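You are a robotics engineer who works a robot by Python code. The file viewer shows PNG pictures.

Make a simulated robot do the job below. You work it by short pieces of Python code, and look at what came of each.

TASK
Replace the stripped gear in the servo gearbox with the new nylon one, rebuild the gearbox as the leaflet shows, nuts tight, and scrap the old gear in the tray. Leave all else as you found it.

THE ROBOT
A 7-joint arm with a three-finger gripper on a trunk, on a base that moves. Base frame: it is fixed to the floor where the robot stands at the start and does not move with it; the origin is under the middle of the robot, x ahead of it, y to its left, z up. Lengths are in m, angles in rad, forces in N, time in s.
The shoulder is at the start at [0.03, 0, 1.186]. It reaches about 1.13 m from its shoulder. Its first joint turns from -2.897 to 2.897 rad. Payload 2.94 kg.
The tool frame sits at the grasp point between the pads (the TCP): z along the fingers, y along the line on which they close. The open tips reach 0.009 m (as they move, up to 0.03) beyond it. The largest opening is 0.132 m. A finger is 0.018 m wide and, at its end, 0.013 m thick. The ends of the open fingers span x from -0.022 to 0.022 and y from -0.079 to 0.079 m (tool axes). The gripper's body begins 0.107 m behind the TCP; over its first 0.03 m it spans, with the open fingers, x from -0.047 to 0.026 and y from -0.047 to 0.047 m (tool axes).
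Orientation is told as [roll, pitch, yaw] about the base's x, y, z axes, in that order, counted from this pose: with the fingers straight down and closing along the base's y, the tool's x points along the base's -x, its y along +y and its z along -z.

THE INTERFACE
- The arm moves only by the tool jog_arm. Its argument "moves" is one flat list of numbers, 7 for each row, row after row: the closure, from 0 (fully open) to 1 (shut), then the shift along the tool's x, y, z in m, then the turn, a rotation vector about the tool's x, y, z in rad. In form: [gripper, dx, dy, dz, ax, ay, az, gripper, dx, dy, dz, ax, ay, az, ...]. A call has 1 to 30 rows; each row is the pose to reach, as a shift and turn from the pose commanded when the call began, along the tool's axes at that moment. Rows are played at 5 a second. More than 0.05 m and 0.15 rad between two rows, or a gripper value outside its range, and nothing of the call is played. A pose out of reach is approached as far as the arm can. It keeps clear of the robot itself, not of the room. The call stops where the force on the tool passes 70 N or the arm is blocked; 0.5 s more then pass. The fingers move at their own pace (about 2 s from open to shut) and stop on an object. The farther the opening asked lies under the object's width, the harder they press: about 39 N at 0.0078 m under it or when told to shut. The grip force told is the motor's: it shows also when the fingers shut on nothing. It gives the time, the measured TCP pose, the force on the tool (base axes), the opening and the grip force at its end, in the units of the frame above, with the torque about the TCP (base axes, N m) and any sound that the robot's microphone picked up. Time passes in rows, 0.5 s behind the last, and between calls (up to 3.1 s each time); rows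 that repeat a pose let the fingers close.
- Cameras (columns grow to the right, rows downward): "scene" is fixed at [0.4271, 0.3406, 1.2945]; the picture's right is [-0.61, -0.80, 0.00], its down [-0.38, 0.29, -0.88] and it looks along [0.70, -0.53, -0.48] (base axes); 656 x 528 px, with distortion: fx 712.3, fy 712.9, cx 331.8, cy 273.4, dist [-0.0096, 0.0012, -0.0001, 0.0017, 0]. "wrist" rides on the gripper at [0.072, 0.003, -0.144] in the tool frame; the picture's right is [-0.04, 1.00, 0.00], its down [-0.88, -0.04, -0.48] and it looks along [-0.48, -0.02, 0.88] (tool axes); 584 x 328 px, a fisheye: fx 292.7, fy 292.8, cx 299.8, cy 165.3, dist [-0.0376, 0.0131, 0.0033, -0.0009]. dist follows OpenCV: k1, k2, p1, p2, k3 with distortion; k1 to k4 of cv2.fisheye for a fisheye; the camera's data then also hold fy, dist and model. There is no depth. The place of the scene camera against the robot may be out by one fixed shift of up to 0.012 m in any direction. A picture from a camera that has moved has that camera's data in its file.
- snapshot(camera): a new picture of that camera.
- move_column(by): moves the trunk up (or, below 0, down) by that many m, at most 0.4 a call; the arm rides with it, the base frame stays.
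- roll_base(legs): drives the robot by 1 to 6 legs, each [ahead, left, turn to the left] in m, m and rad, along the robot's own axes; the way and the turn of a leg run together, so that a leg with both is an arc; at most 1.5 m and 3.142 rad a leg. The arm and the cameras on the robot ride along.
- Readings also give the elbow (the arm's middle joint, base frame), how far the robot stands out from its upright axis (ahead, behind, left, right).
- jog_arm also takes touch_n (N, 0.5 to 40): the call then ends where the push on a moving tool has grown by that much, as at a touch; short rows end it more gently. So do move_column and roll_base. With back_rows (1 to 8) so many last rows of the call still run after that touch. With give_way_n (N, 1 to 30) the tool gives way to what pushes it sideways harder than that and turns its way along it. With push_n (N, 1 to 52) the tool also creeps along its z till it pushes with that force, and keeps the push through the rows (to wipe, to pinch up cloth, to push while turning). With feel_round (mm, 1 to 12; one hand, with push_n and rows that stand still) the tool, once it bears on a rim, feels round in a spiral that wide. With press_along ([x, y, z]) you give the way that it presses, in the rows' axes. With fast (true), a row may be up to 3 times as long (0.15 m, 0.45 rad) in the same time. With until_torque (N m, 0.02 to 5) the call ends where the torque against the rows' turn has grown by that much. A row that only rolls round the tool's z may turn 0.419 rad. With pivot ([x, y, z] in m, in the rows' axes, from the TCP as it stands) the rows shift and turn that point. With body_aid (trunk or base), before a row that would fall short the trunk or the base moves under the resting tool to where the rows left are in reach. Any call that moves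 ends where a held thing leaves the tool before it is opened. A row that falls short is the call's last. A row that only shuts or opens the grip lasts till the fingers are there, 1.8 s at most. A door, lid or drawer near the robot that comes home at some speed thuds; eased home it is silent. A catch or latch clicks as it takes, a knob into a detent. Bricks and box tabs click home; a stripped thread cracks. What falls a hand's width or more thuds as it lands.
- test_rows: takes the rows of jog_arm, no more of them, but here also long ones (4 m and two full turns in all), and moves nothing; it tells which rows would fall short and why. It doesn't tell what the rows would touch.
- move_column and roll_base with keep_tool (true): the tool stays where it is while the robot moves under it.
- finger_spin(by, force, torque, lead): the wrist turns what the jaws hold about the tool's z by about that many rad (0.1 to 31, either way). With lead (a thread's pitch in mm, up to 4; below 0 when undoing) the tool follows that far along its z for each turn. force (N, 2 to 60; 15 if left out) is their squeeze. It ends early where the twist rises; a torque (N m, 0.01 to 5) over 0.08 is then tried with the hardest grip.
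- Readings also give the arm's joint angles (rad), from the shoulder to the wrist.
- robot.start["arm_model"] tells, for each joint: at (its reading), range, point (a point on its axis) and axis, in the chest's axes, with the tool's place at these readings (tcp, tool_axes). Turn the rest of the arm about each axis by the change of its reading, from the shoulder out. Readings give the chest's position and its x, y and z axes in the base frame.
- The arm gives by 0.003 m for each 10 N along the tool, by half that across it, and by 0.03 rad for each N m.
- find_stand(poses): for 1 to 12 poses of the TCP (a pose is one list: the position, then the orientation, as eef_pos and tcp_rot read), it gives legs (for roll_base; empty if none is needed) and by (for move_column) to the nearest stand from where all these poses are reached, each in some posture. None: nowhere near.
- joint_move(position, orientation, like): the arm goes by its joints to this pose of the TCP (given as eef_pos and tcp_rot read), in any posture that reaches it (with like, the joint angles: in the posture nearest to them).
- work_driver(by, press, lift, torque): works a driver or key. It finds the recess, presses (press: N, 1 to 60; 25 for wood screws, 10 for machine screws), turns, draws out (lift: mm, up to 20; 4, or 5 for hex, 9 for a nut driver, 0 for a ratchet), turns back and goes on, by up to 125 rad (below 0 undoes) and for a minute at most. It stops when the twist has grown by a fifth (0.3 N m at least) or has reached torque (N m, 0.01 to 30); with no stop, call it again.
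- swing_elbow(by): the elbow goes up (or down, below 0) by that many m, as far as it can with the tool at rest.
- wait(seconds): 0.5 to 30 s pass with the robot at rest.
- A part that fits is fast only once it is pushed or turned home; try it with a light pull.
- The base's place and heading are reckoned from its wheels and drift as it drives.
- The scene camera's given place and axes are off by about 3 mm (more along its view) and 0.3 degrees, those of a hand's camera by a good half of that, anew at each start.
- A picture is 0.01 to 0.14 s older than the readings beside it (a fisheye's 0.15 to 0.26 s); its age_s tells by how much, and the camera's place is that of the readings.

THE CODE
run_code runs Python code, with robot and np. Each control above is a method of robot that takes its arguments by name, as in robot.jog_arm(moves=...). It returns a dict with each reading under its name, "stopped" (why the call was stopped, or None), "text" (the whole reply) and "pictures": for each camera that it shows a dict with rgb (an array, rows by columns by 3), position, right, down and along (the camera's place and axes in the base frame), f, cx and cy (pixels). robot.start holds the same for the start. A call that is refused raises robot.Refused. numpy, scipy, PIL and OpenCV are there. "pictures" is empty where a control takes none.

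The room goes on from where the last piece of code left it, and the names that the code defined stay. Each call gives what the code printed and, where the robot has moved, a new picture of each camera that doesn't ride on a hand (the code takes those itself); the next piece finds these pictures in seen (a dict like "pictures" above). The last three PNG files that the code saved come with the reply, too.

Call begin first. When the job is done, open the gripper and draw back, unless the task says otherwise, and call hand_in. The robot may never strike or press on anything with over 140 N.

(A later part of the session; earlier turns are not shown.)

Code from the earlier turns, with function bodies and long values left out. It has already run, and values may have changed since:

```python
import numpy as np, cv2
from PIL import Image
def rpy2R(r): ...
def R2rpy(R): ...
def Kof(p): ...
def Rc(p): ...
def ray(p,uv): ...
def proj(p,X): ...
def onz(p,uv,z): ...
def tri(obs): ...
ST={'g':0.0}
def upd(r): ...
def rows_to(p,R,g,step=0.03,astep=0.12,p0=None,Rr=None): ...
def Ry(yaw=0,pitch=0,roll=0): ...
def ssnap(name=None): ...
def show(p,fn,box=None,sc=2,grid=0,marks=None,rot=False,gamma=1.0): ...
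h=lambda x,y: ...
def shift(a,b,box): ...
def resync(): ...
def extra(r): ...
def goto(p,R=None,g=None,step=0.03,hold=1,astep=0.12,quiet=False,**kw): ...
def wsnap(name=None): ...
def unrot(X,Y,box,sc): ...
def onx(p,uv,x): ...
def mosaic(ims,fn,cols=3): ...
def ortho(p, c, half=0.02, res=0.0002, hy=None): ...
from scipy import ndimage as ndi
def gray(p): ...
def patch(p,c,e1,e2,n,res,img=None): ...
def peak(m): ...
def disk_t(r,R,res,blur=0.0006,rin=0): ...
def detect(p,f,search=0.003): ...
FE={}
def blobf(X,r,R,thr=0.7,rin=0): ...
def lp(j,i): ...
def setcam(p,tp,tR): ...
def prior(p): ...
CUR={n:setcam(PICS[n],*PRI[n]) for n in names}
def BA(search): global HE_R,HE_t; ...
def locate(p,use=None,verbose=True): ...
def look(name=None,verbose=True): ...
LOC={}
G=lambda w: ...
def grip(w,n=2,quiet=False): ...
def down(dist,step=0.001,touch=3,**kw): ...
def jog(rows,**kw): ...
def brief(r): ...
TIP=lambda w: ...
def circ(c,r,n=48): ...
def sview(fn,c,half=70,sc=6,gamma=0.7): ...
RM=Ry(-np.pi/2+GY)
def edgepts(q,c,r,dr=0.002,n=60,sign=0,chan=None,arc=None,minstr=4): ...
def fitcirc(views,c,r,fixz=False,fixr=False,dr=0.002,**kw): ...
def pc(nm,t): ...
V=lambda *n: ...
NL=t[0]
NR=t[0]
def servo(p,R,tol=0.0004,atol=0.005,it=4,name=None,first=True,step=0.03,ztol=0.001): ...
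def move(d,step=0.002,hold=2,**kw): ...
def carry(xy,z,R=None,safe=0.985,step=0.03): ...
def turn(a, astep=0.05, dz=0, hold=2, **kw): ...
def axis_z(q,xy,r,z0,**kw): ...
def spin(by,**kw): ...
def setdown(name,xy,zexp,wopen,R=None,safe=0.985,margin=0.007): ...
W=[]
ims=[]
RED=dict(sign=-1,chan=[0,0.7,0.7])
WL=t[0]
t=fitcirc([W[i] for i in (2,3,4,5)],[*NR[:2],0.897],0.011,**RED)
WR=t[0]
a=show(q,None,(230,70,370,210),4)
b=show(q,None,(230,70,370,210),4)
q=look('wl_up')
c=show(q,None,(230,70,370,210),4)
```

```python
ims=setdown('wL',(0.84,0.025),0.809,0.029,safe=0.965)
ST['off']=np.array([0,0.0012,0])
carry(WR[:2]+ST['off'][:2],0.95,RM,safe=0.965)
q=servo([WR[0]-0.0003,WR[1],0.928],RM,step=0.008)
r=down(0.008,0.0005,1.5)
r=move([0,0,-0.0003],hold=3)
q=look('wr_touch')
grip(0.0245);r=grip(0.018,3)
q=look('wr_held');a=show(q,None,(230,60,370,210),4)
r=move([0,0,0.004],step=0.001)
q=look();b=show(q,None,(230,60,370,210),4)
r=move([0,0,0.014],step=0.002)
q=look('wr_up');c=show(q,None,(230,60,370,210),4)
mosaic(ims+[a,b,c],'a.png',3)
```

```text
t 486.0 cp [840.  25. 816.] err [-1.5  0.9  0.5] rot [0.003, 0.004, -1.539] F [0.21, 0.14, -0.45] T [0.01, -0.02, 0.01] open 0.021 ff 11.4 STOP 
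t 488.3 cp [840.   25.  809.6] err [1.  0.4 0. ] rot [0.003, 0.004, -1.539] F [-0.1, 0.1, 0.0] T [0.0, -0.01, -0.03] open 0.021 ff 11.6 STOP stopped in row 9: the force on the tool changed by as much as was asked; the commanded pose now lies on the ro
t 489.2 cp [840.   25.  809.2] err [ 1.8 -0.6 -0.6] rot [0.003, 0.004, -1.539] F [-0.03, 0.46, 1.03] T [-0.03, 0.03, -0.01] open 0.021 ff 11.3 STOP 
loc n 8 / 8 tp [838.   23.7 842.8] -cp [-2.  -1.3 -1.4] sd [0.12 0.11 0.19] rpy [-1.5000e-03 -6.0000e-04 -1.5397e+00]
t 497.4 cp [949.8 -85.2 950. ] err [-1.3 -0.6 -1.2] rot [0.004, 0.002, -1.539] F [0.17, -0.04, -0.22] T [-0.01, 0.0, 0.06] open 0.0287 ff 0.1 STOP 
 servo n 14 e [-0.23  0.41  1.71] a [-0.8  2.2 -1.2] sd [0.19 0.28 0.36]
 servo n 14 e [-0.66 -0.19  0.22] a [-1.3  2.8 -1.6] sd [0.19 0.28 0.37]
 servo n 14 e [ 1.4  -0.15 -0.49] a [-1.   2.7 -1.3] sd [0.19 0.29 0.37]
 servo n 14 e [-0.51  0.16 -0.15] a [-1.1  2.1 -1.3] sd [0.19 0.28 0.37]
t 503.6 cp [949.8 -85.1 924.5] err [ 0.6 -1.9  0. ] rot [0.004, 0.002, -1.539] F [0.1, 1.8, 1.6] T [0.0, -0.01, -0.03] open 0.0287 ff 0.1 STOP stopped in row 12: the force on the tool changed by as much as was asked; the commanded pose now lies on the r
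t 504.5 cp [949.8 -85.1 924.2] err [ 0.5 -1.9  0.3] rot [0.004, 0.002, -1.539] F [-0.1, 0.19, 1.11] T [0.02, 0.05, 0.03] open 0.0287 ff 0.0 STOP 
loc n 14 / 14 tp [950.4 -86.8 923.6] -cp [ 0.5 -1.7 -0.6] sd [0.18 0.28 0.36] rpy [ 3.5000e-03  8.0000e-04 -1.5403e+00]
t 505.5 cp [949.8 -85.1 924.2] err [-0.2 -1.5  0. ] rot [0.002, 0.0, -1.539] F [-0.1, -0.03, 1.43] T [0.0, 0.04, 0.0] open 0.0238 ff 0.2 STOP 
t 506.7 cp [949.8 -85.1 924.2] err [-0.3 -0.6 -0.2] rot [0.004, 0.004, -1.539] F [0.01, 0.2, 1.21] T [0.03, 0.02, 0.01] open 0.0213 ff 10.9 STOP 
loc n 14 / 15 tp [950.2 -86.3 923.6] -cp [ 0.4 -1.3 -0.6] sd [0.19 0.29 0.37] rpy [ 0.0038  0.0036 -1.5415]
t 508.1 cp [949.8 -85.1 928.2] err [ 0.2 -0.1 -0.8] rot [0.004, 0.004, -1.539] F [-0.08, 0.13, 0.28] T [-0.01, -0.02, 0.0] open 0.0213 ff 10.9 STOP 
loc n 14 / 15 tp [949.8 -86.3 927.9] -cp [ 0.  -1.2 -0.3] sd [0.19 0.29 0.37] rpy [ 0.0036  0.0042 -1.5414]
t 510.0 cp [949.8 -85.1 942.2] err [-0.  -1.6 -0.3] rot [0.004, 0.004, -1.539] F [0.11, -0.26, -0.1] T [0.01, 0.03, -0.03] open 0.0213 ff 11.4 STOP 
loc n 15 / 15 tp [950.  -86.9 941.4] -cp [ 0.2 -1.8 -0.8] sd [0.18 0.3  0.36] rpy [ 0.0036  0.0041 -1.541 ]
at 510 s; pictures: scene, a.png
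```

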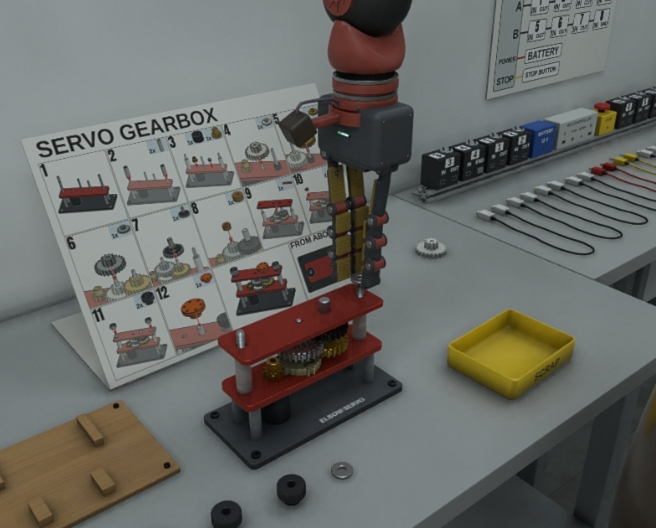

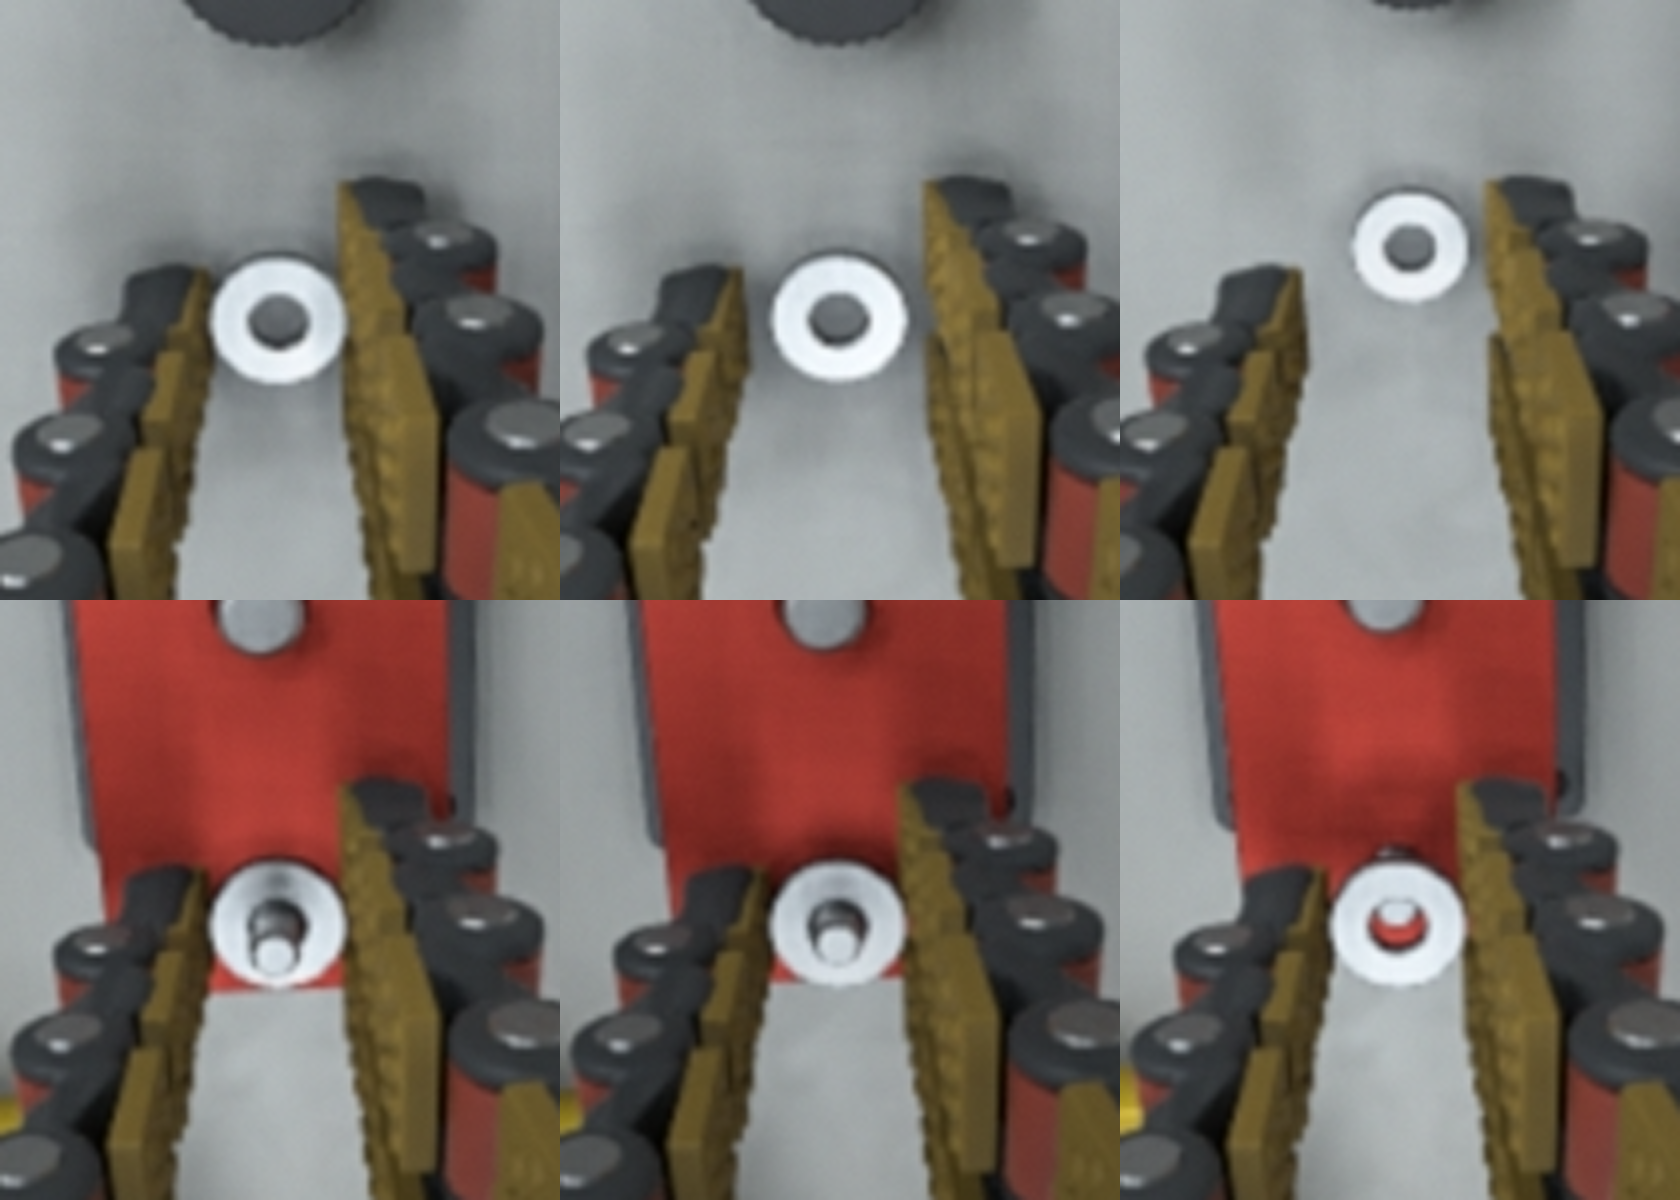

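```python
ims=setdown('wR',(0.84,-0.035),0.809,0.029,safe=0.965)
mosaic(ims,'a.png',3)
move([0,0,0.05],step=0.02,quiet=True)
grip(0.07,quiet=True)
carry((1.0,0.25),0.90,RM,safe=0.98)
q=look('wood1')
ims=[]
for z in (0.786,0.795,0.80):
    for qq in (q,LOC['horn_left'],CUR['v3']):
        I=ortho(qq,[1.005,0.252,z],0.08,0.0004,0.11)[0];ims.append(I)
mosaic(ims,'b.png',3)
```

```text
t 514.7 cp [840. -35. 816.] err [-1.5 -0.1 -0.8] rot [0.006, 0.004, -1.539] F [0.16, 0.11, -0.63] T [0.0, 0.0, -0.01] open 0.0213 ff 11.2 STOP 
t 516.9 cp [840.  -35.  809.3] err [ 0.2 -0.6  0. ] rot [0.004, 0.004, -1.539] F [0.5, 0.6, -0.8] T [0.0, 0.0, 0.03] open 0.0213 ff 11.6 STOP stopped in row 9: the force on the tool changed by as much as was asked; the commanded pose now lies on the ro
t 517.7 cp [840.  -35.  808.9] err [ 0.5 -0.1  0.7] rot [0.004, 0.004, -1.539] F [0.38, -0.05, 0.69] T [-0.02, -0.05, 0.03] open 0.0213 ff 11.0 STOP 
loc n 5 / 5 tp [840.8 -36.  843.1] -cp [ 0.8 -1.  -0.8] sd [0.56 0.25 0.53] rpy [-1.000e-04  3.100e-03 -1.541e+00]
t 529.8 cp [1000.  250.  900.] err [ 0.7 -0.5  0.3] rot [0.003, 0.0, -1.539] F [0.7, 0.29, -0.31] T [0.01, -0.02, 0.02] open 0.0693 ff 0.0 STOP 
loc n 2 / 3 tp [999.6 249.2 900.7] -cp [-0.4 -0.8  0.7] sd [0.39 0.23 0.39] rpy [-2.0000e-04 -1.8000e-03 -1.5396e+00]
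at 530 s; pictures: scene, a.png, b.png
```

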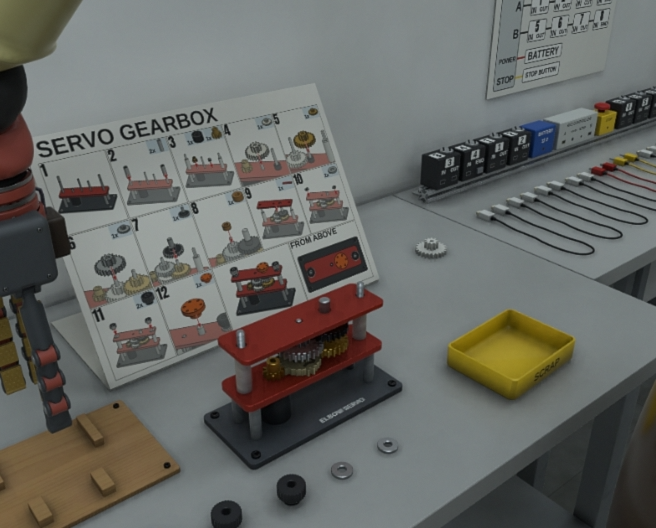

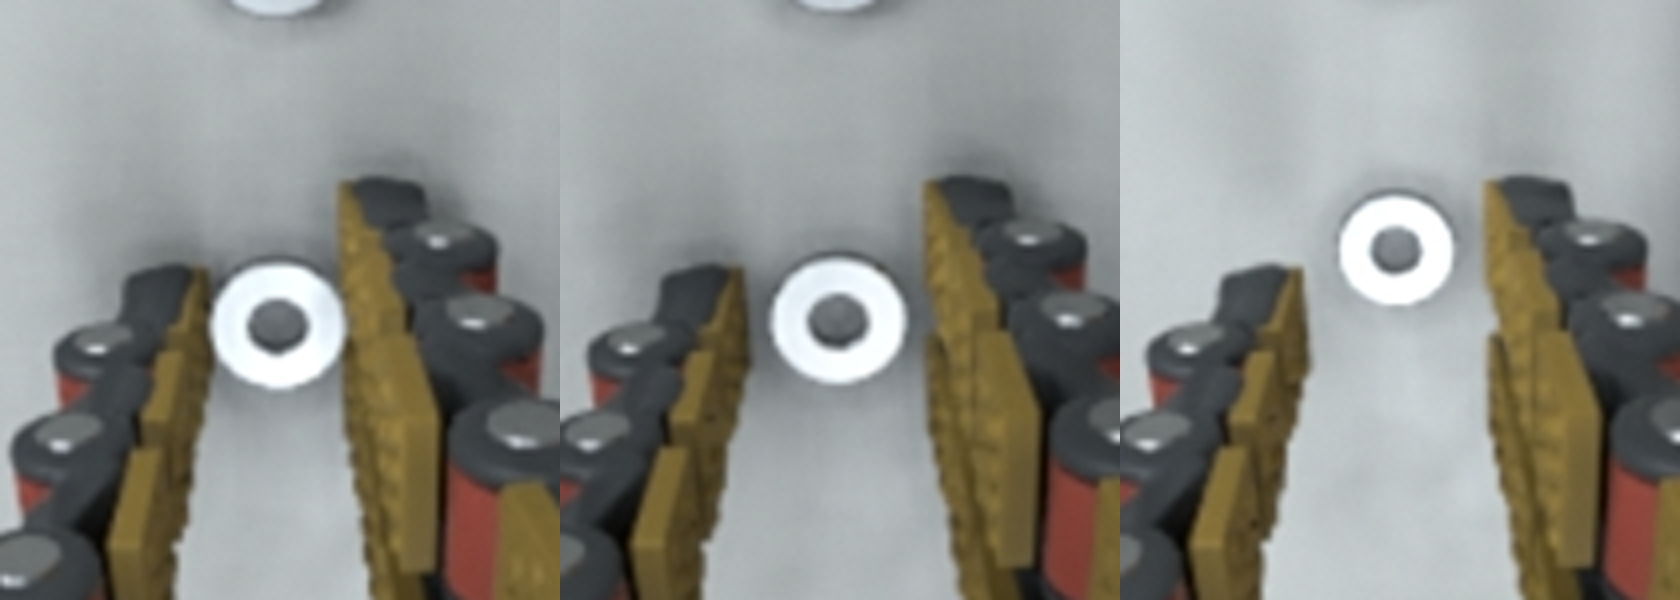

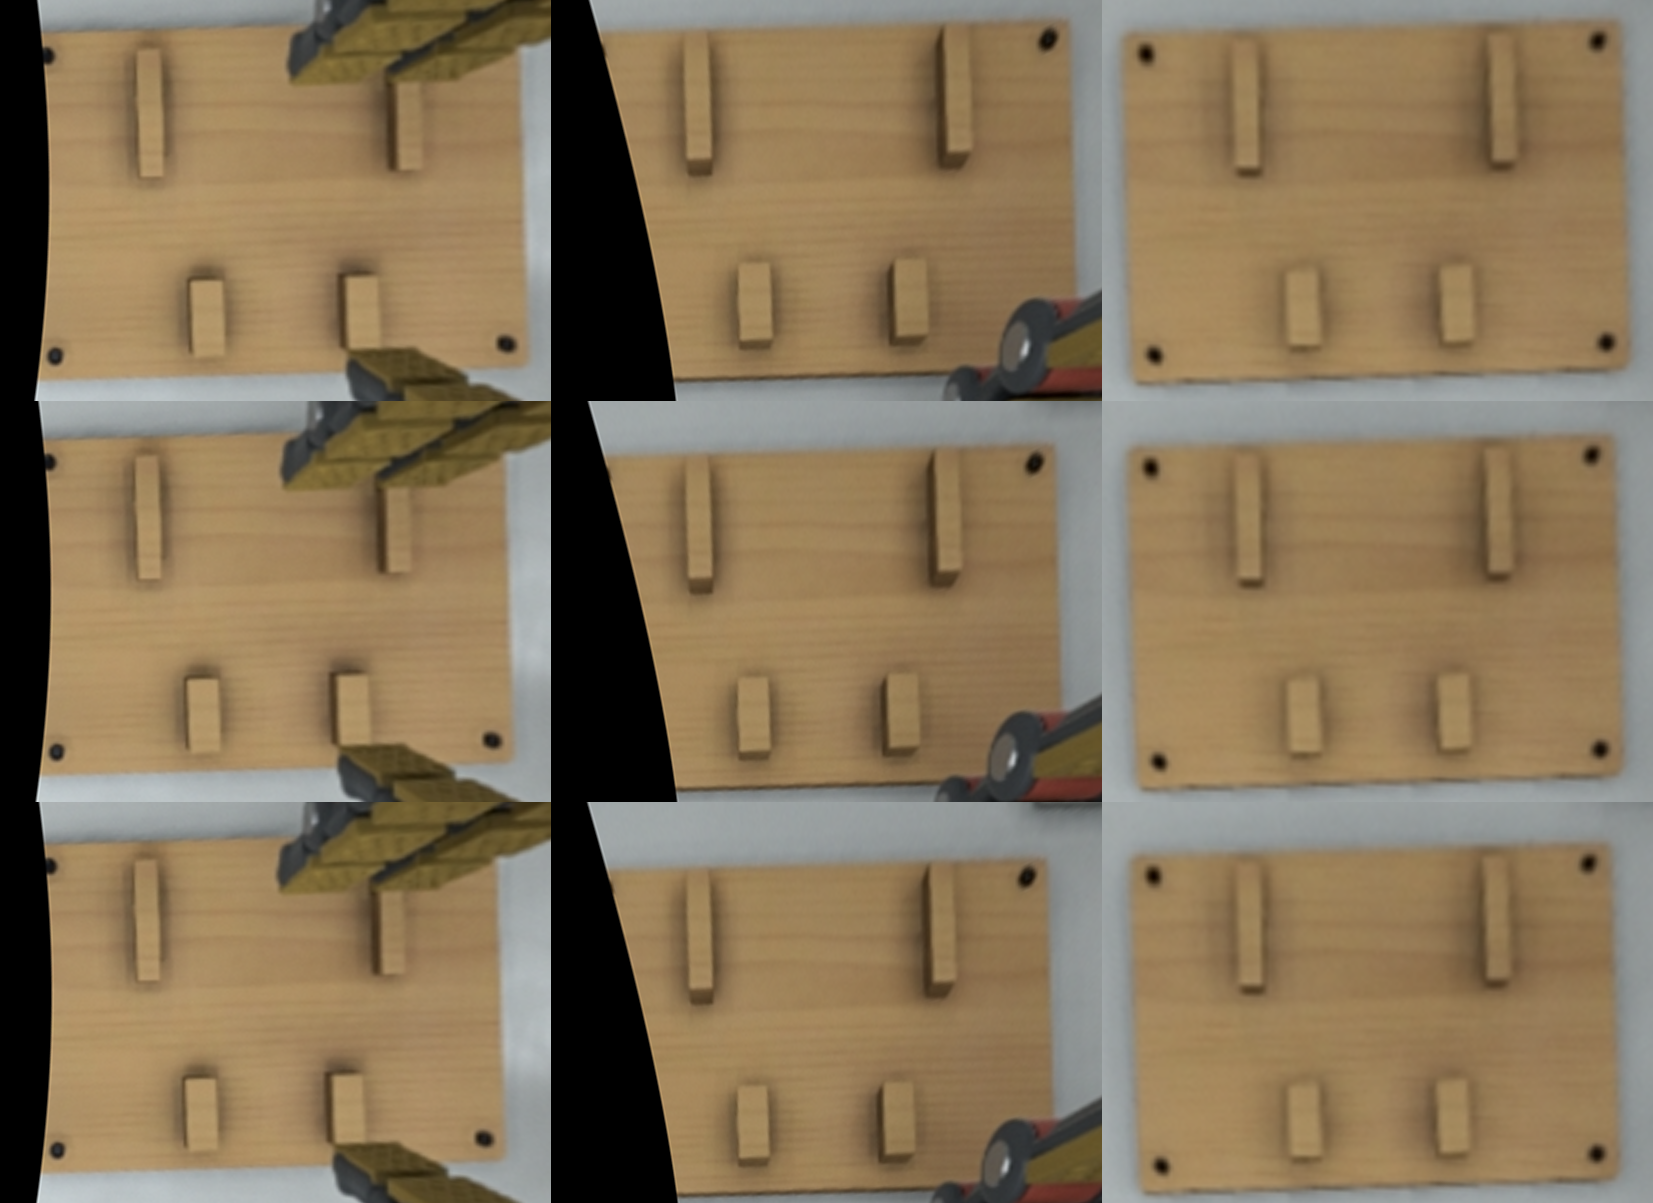

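```python
PL=np.array([0.9475,-0.009,0.8944])
grip(0.068,quiet=True)
ST['off']=np.array([0,0.0015,0])
carry(PL[:2]+ST['off'][:2],0.95,RM,safe=0.98)
q=look('pl_above')
Image.fromarray(ortho(q,PL,0.04,0.0002,0.11)[0]).save('b.png')
q=servo([PL[0],PL[1],0.9138],RM,name='pl_grasp',step=0.008)
grip(0.058);r=grip(0.049,3)
q=look('pl_held');show(q,'a.png',(150,0,450,300),3.5)
```

```text
t 535.6 cp [947.5  -7.5 950. ] err [-0.1 -3.4  0.3] rot [0.002, 0.0, -1.539] F [-0.12, -0.04, -0.4] T [0.02, -0.03, 0.04] open 0.0684 ff 0.1 STOP 
loc n 18 / 18 tp [947.4 -10.6 949.6] -cp [-0.1 -3.1 -0.4] sd [0.13 0.14 0.31] rpy [ 1.0000e-04 -8.0000e-04 -1.5401e+00]
 servo n 14 e [-0.91  0.07  0.54] a [ 0.7 -0.4 -1.6] sd [0.1  0.14 0.31]
 servo n 14 e [-0.72  0.13  0.01] a [ 0.3  0.8 -1.5] sd [0.1  0.14 0.31]
 servo n 14 e [0.51 0.26 0.77] a [ 0.3  1.2 -1.6] sd [0.09 0.14 0.31]
 servo n 14 e [ 0.93 -0.59 -0.71] a [ 0.6  1.6 -1.5] sd [0.1  0.14 0.31]
t 540.2 cp [946.5  -7.2 914.8] err [ 0.2 -1.3 -0. ] rot [0.002, 0.002, -1.539] F [0.4, 0.0, -0.16] T [0.02, 0.0, 0.0] open 0.0584 ff 0.0 STOP 
t 541.6 cp [946.5  -7.2 914.8] err [ 1.3 -0.1  0.3] rot [0.0, 0.0, -1.539] F [0.34, 0.03, 0.04] T [0.01, 0.0, -0.02] open 0.0557 ff 30.3 STOP 
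loc n 14 / 14 tp [947.6  -8.6 914. ] -cp [ 1.1 -1.5 -0.8] sd [0.1  0.14 0.31] rpy [-3.0000e-04  3.0000e-04 -1.5397e+00]
at 542 s; pictures: scene, b.png, a.png
```

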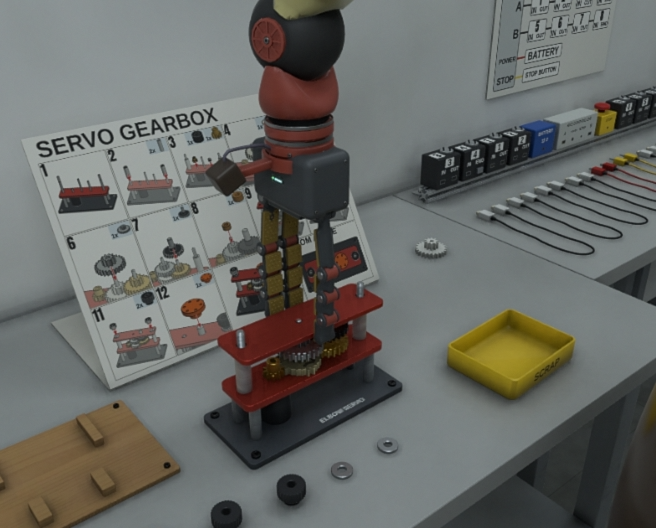

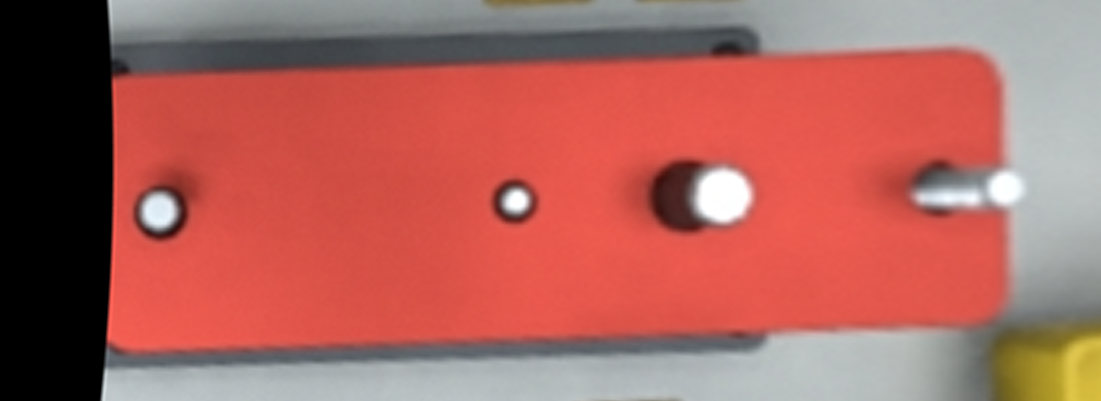

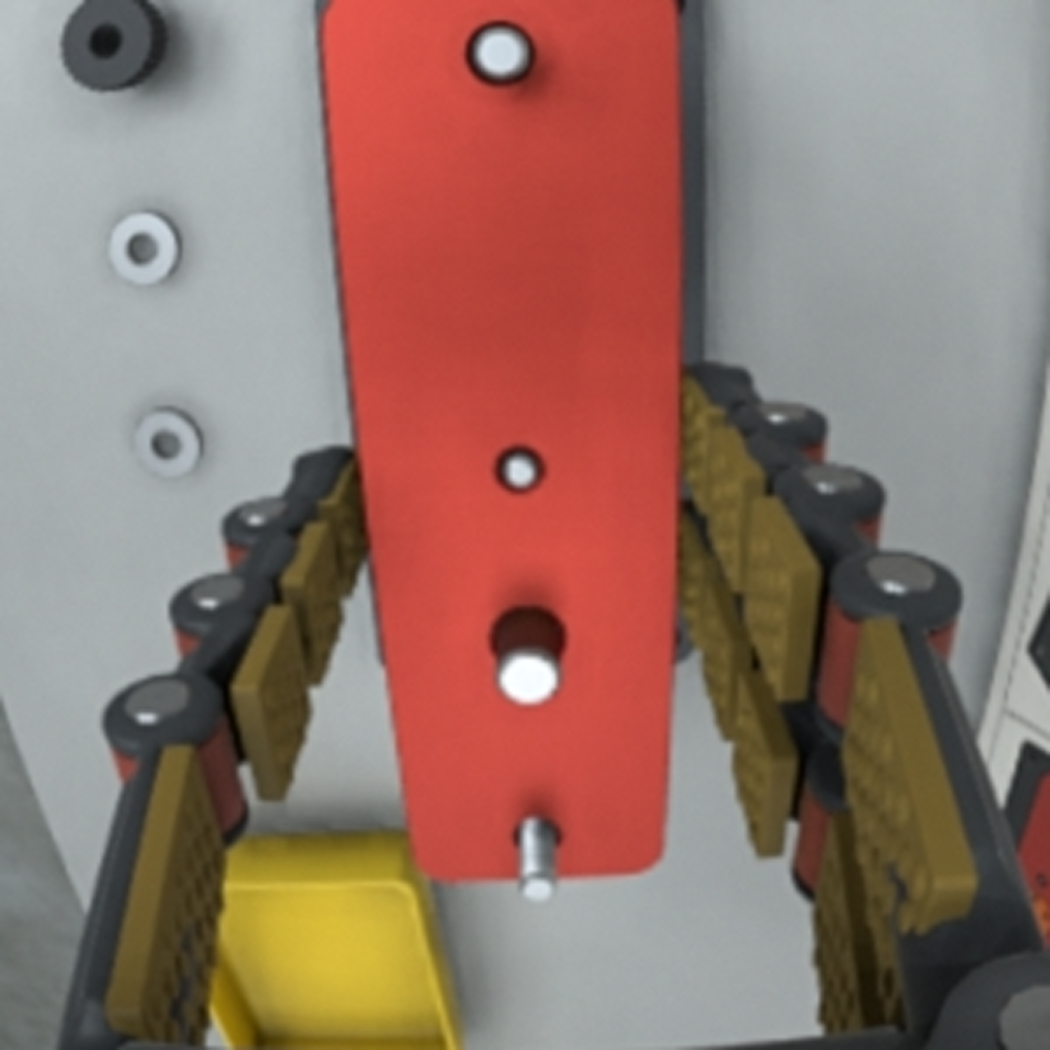

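```python
FE['pin']['off']=True
for i in range(6):
    r=move([0,0,0.004],step=0.001,hold=2)
    if r['stopped'] or abs(r['force'][2])>12: break
q=look('pl_up');show(q,'a.png',(150,0,450,300),3.5)
sview('b.png',PL,100,5)
```

```text
t 542.9 cp [946.5  -7.2 918.8] err [ 0.9 -1.7 -2. ] rot [0.002, 0.0, -1.541] F [1.68, -0.29, -1.95] T [0.02, -0.04, -0.03] open 0.0557 ff 30.4 STOP 
t 544.2 cp [946.5  -7.2 922.8] err [ 0.8 -0.6 -0.2] rot [0.002, -0.001, -1.545] F [2.89, -0.67, -2.14] T [-0.09, -0.05, -0.07] open 0.0557 ff 30.2 STOP 
t 545.5 cp [946.5  -7.2 926.8] err [ 0.3 -1.1 -0.4] rot [0.0, -0.001, -1.545] F [2.11, 0.52, -1.84] T [0.01, -0.04, -0.06] open 0.0557 ff 30.1 STOP 
t 546.8 cp [946.5  -7.2 930.8] err [1.7 0.3 0.3] rot [0.002, -0.001, -1.545] F [3.23, -0.76, -2.83] T [-0.05, -0.07, -0.09] open 0.0557 ff 30.1 STOP 
t 548.1 cp [946.5  -7.2 934.8] err [-0.6 -0.9 -0. ] rot [0.0, -0.001, -1.545] F [0.85, 0.18, -1.81] T [-0.03, -0.08, -0.06] open 0.0557 ff 30.1 STOP 
t 549.4 cp [946.5  -7.2 938.8] err [ 0.7 -1.4 -0.6] rot [-0.001, 0.001, -1.538] F [-0.03, -0.29, -1.06] T [-0.01, 0.04, 0.0] open 0.0557 ff 29.9 STOP 
loc n 16 / 16 tp [947.1  -8.7 938.1] -cp [ 0.6 -1.5 -0.7] sd [0.21 0.26 0.37] rpy [-2.0000e-04 -5.0000e-04 -1.5398e+00]
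at 549 s; pictures: scene, a.png, b.png
```

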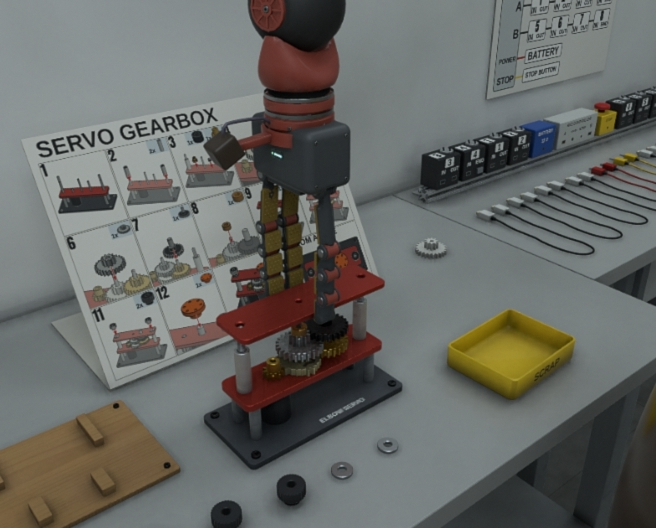

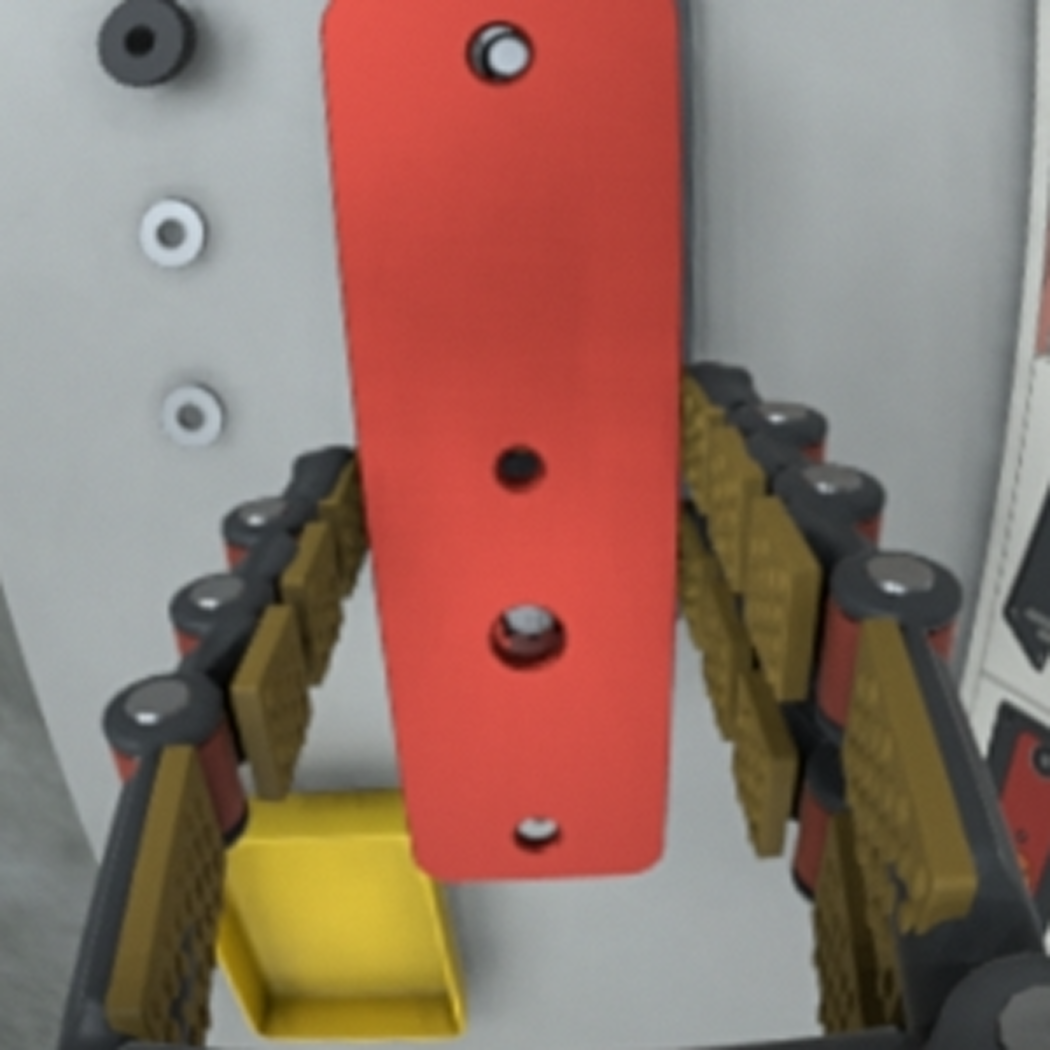

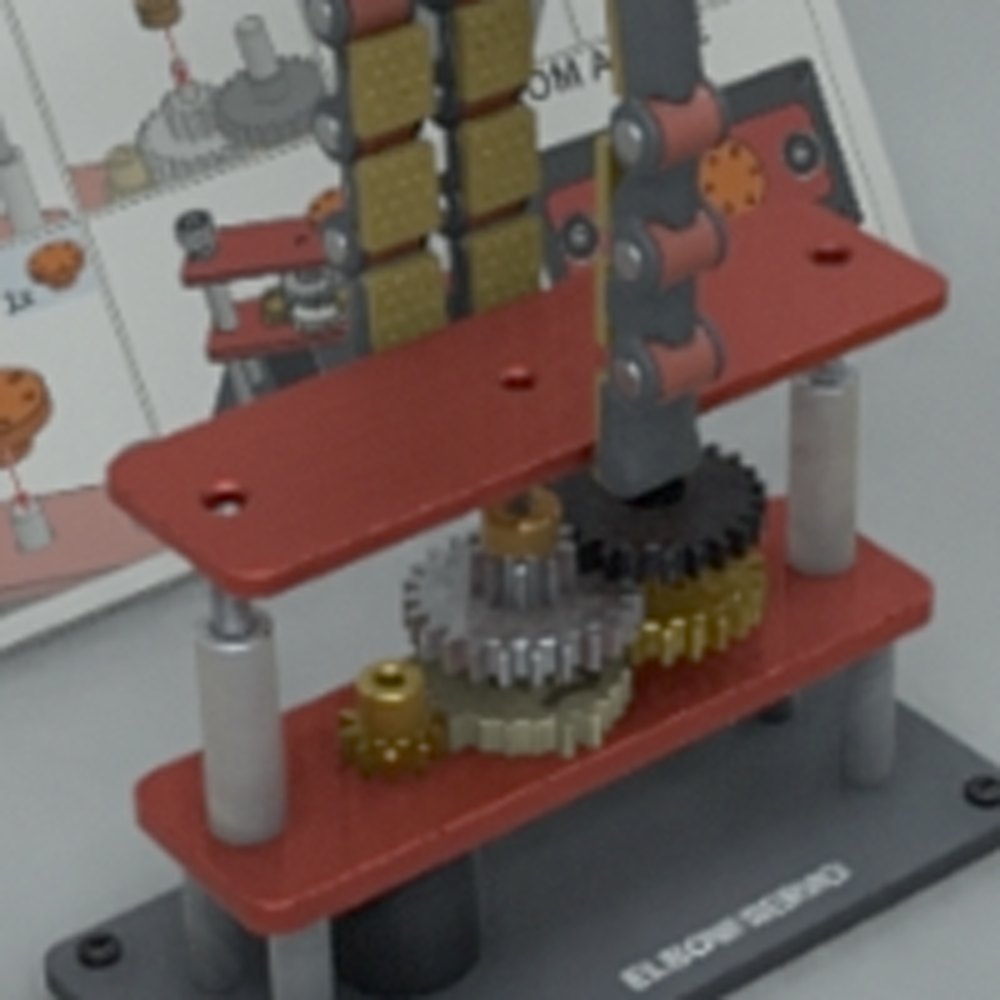

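```python
ims=setdown('plate',(1.039,0.2545),0.8205,0.069,safe=0.975)
show(LOC['plate_left'],'a.png')
GV=[]
grip(0.08,quiet=True)
carry((0.947,-0.06),0.95,RM,safe=0.975);GV.append(look())
for p,yaw in [((0.947,-0.10),-1.54),((0.99,-0.02),-0.7),((1.0,-0.02),0),((0.947,-0.0),0),((0.947,0.04),1.2),((0.947,-0.03),1.6)]:
    goto((*p,0.95),Ry(yaw),hold=2,quiet=True,astep=0.14);GV.append(look())
mosaic([ortho(q,[0.947,-0.01,0.877],0.035,0.0002,0.075)[0] for q in GV],'b.png',2)
```

```text
t 555.3 cp [1039.   254.5  827.5] err [0.5 0.3 0.7] rot [0.002, 0.0, -1.54] F [0.14, 0.26, -2.01] T [0.02, 0.0, 0.01] open 0.0557 ff 30.1 STOP 
t 557.7 cp [1039.   254.5  820.8] err [0.4 1.1 0. ] rot [0.002, 0.0, -1.54] F [-0.5, 0.1, -1.5] T [0.01, -0.03, 0.03] open 0.0557 ff 30.2 STOP stopped in row 9: the force on the tool changed by as much as was asked; the commanded pose now lies on the ro
t 558.5 cp [1039.   254.5  820.4] err [0.8 1.3 0.2] rot [0.002, 0.001, -1.54] F [0.25, -0.28, -0.73] T [-0.02, -0.01, -0.05] open 0.0557 ff 30.5 STOP 
loc: no features
t 568.9 cp [947. -60. 950.] err [ 0.1 -1.2 -1.2] rot [0.003, 0.003, -1.54] F [0.46, -0.15, 0.02] T [0.02, 0.02, 0.0] open 0.0799 ff 0.1 STOP 
loc n 16 / 17 tp [945.9 -61.2 949.5] -cp [-1.1 -1.2 -0.5] sd [0.18 0.29 0.23] rpy [ 0.0024  0.0024 -1.5402]
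loc n 13 / 14 tp [ 947.6 -101.   948.8] -cp [ 0.6 -1.  -1.2] sd [0.21 0.26 0.25] rpy [ 0.0027  0.0047 -1.5414]
loc n 15 / 17 tp [990.6 -20.5 949.1] -cp [ 0.6 -0.5 -0.9] sd [0.19 0.19 0.19] rpy [ 0.0036 -0.0007 -0.694 ]
loc n 15 / 18 tp [1000.7  -21.3  949.4] -cp [ 0.7 -1.3 -0.6] sd [0.21 0.14 0.15] rpy [ 0.0017 -0.0017  0.0076]
loc n 14 / 14 tp [948.8  -2.5 948.8] -cp [ 1.8 -2.5 -1.2] sd [0.23 0.16 0.2 ] rpy [ 0.0017 -0.003   0.005 ]
loc n 18 / 20 tp [947.3  39.4 950.9] -cp [ 0.3 -0.6  0.9] sd [0.19 0.16 0.19] rpy [ 4.000e-04 -4.600e-03  1.205e+00]
loc n 21 / 23 tp [946.7 -31.6 950.2] -cp [-0.3 -1.6  0.2] sd [0.14 0.16 0.18] rpy [-0.0041 -0.0054  1.6038]
at 578 s; pictures: scene, a.png, b.png
```

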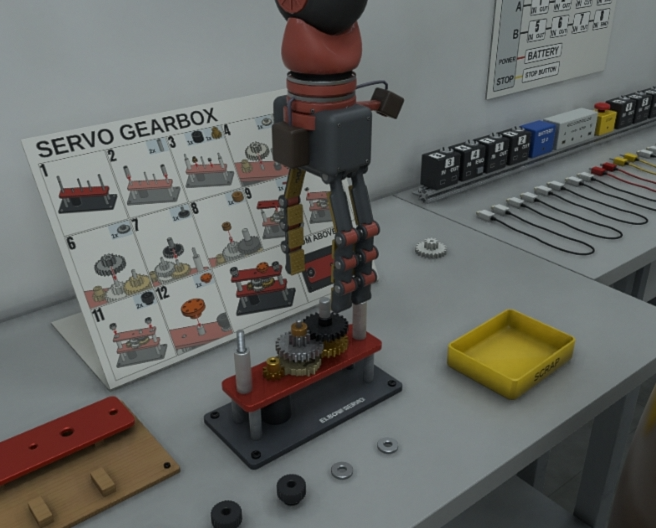

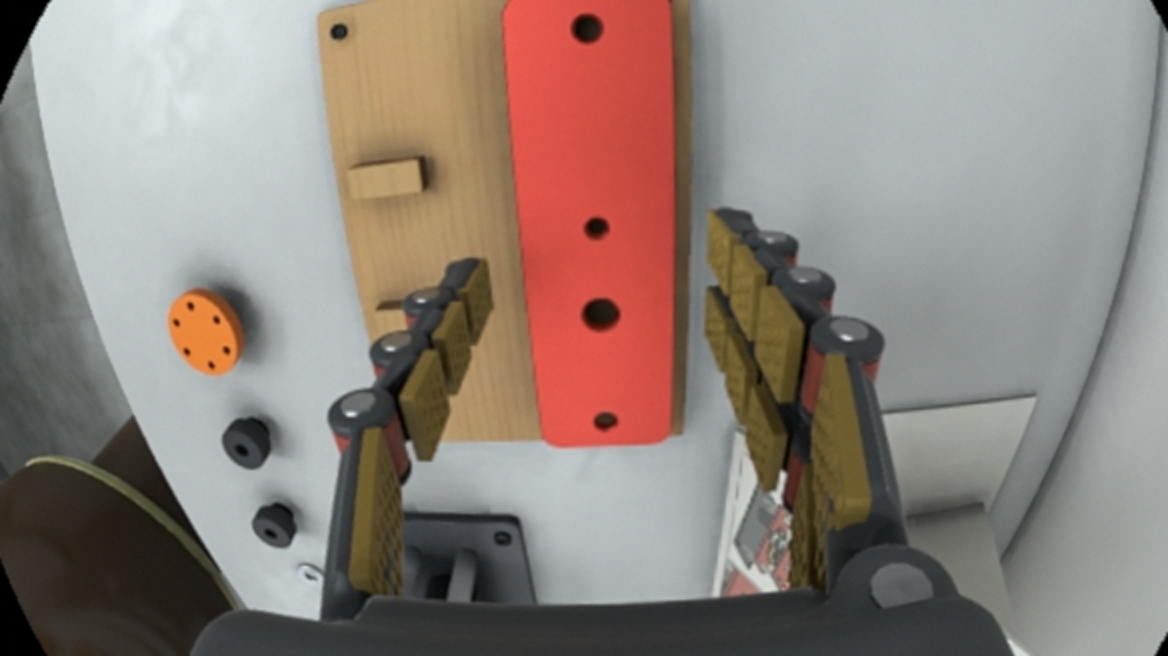

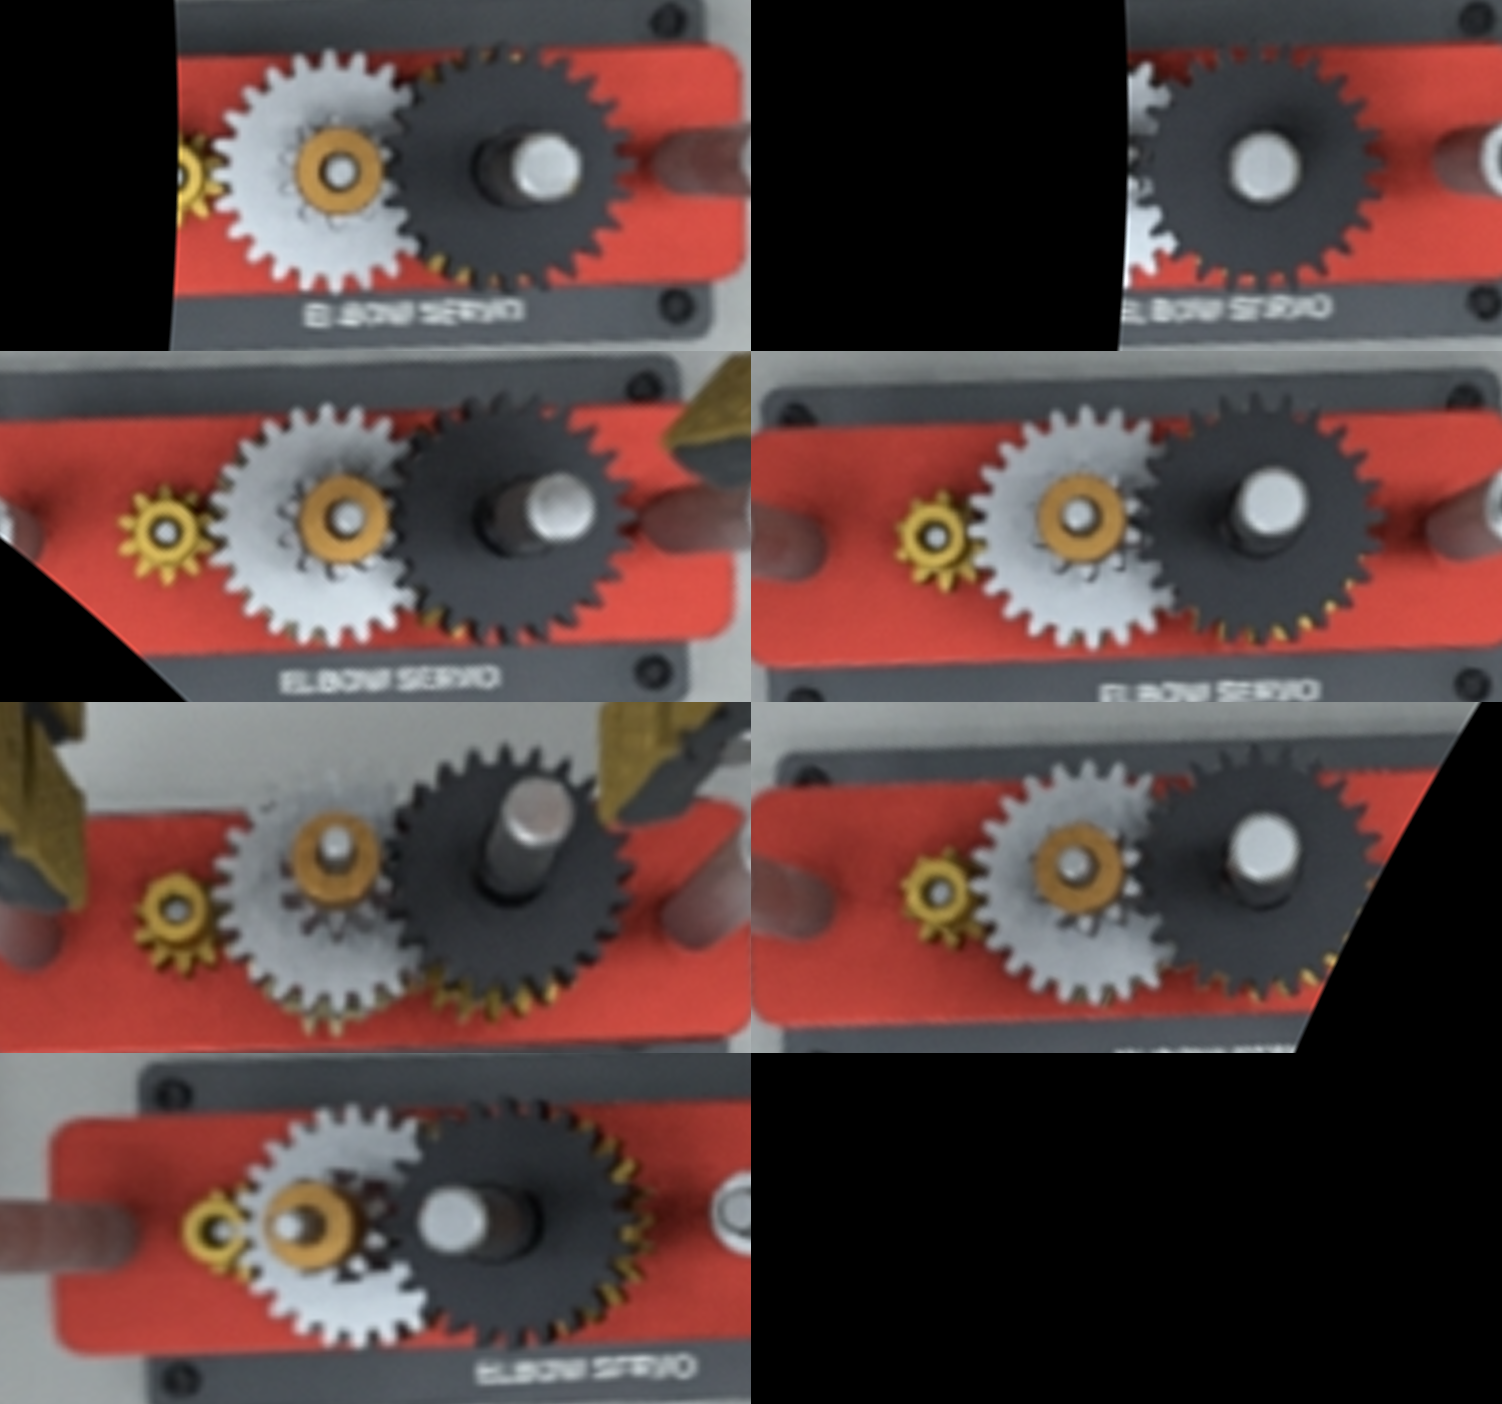

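```python
t=fitcirc([GV[i] for i in (0,2,3,4,5,6)],[0.9473,-0.002,0.888],0.008,sign=-1,chan=[0.7,0,-0.7],dr=0.0015);pc('bush',t);BUSH=t[0]
t=fitcirc([GV[i] for i in (0,2,3,4,5,6)],[0.9473,-0.002,0.895],0.0025,sign=-1,dr=0.001);pc('pin',t)
t=fitcirc([GV[i] for i in (0,1,2,3,4,5,6)],[0.9483,-0.0364,0.907],0.0055,sign=-1,dr=0.0015);pc('shaft',t);SH=t[0]
t=fitcirc([GV[i] for i in (2,3,4,5)],[0.9463,0.0325,0.859],0.006,sign=-1,chan=[0.5,0.8,0],dr=0.0015);pc('motor hub',t)
def teeth(q,c,r0,r1,N,arc=(0,2*np.pi),chan=(1/3,1/3,1/3),scan=False):
    a=np.linspace(arc[0],arc[1],720,endpoint=False);rs=np.linspace(r0,r1,7)
    P=np.array(c)+rs[None,:,None]*np.c_[np.cos(a),np.sin(a),0*a][:,None,:]
    uv=proj(q,P.reshape(-1,3)).reshape(len(a),len(rs),2).astype(np.float32)
    I=(cv2.remap(q['rgb'].astype(np.float32),uv[...,0],uv[...,1],cv2.INTER_CUBIC,borderMode=cv2.BORDER_REPLICATE)@np.array(chan)).mean(1)
    I=I-ndi.uniform_filter1d(I,int(720*(2*np.pi/N)/(arc[1]-arc[0])),mode='wrap' if arc[1]-arc[0]>6.28 else 'reflect')
    if scan: return [(n,round(abs(np.mean(I*np.exp(1j*n*a))),1)) for n in range(N-3,N+4)]
    z=np.mean(I*np.exp(1j*N*a));return round(np.degrees(np.angle(z)/N)%(360/N),2),round(abs(z),1)
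PA=np.array([0.9473,-0.0019]);PB=np.array([0.9483,-0.0364]);PM=np.array([0.9463,0.0326])
for i in (0,2,3,5):
    q=GV[i];print(teeth(q,[*PA,0.8675],0.0228,0.0248,24,chan=(0,.5,.5),scan=True),teeth(q,[*PA,0.8675],0.0228,0.0248,24,chan=(0,.5,.5)),teeth(q,[*PB,0.877],0.0228,0.0248,24,chan=(-1,0,0)),teeth(q,[*PM,0.848],0.009,0.011,10,chan=(0,1,0),arc=(0,np.pi)))
```

```text
bush [947.53  -1.95 887.42] 8.32 (261, 360)
pin [947.45  -1.83 894.21] 2.47 (292, 360)
shaft [948.5  -36.44 906.49] 5.66 (292, 420)
motor hub [946.65  32.54 858.98] 6.65 (165, 240)
[(21, np.float64(1.8)), (22, np.float64(4.6)), (23, np.float64(9.7)), (24, np.float64(25.0)), (25, np.float64(6.5)), (26, np.float64(6.9)), (27, np.float64(2.6))] (np.float64(1.3), np.float64(25.0)) (np.float64(1.65), np.float64(14.4)) (np.float64(14.32), np.float64(9.8))
[(21, np.float64(1.6)), (22, np.float64(4.4)), (23, np.float64(11.2)), (24, np.float64(22.0)), (25, np.float64(2.6)), (26, np.float64(5.7)), (27, np.float64(4.4))] (np.float64(1.41), np.float64(22.0)) (np.float64(1.3), np.float64(12.9)) (np.float64(35.46), np.float64(18.7))
[(21, np.float64(1.2)), (22, np.float64(4.9)), (23, np.float64(9.1)), (24, np.float64(23.0)), (25, np.float64(7.9)), (26, np.float64(4.3)), (27, np.float64(2.3))] (np.float64(1.29), np.float64(23.0)) (np.float64(1.7), np.float64(14.4)) (np.float64(35.79), np.float64(15.6))
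[(21, np.float64(1.6)), (22, np.float64(2.6)), (23, np.float64(7.0)), (24, np.float64(18.5)), (25, np.float64(7.2)), (26, np.float64(4.0)), (27, np.float64(1.0))] (np.float64(1.66), np.float64(18.5)) (np.float64(1.56), np.float64(10.4)) (np.float64(0.24), np.float64(9.0))
at 578 s; pictures: none, as the robot has not moved
```

```python
PA=np.array([0.94745,-0.00185]);PB=np.array([0.9485,-0.03645]);PM=np.array([0.9466,0.03255])
grip(0.026,quiet=True)
goto([0.947,-0.0,0.955],Ry(0),quiet=True,astep=0.14)
goto([0.947,-0.0,0.955],RM,quiet=True,astep=0.14)
ST['off']=np.array([0,0.0015,0])
q=servo([PA[0]-0.0005,PA[1],0.935],RM,it=2,step=0.008)
q=servo([PA[0]-0.0005,PA[1],0.9103],RM,name='b_grasp',step=0.005)
grip(0.020);r=grip(0.012,3)
q=look('b_held');a=show(q,None,(230,60,370,210),4)
r=move([0,0,0.004],step=0.001)
q=look();b=show(q,None,(230,60,370,210),4)
r=move([0,0,0.016],step=0.002)
q=look('b_up');c=show(q,None,(230,60,370,210),4)
mosaic([a,b,c],'a.png',3)
sview('b.png',[*PA,0.89],50,7)
```

```text
servo n 18 e [0.01 0.08 0.19] a [-3.1  3.5 -3. ] sd [0.15 0.15 0.22]
 servo n 16 e [ 0.48 -0.65 -0.01] a [-1.7  1.9 -2.9] sd [0.15 0.14 0.23]
 servo n 14 e [ 0.03  0.82 -0.11] a [-1.7  2.8 -2.5] sd [0.22 0.24 0.38]
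 servo n 16 e [-0.09 -0.94  0.32] a [-1.7  2.4 -3.2] sd [0.15 0.14 0.22]
 servo n 16 e [ 0.16 -0.23 -0.01] a [-2.1  2.2 -2.8] sd [0.15 0.14 0.23]
t 591.8 cp [ 9.474e+02 -9.000e-01  9.106e+02] err [-1.  -0.5 -0.1] rot [0.003, -0.001, -1.538] F [-0.09, -0.1, 0.12] T [0.0, -0.03, 0.0] open 0.0204 ff 0.0 STOP 
t 593.2 cp [ 9.474e+02 -9.000e-01  9.106e+02] err [-1.5 -1.1  0.2] rot [0.007, 0.004, -1.541] F [-0.07, -0.41, -0.15] T [-0.06, -0.03, -0.02] open 0.0161 ff 14.3 STOP 
loc n 16 / 16 tp [946.8  -2.4 910.8] -cp [-0.6 -1.5  0.1] sd [0.15 0.13 0.22] rpy [ 0.0045  0.0046 -1.5389]
t 594.6 cp [ 9.474e+02 -9.000e-01  9.146e+02] err [-0.4 -0.2  0.3] rot [0.006, 0.004, -1.539] F [0.15, -2.4, -1.01] T [-0.06, 0.03, -0.03] open 0.0161 ff 14.6 STOP 
loc n 17 / 17 tp [946.9  -2.3 914.2] -cp [-0.4 -1.3 -0.4] sd [0.15 0.13 0.22] rpy [ 0.0036  0.0032 -1.5389]
t 596.7 cp [ 9.474e+02 -9.000e-01  9.306e+02] err [-0.4  0.1 -0.7] rot [0.006, 0.006, -1.539] F [-0.02, -0.19, 0.24] T [0.0, -0.04, -0.03] open 0.0161 ff 14.3 STOP 
loc n 17 / 17 tp [947.7  -1.9 930.8] -cp [ 0.4 -1.   0.2] sd [0.18 0.15 0.24] rpy [ 0.0038  0.0048 -1.5388]
at 597 s; pictures: scene, a.png, b.png
```

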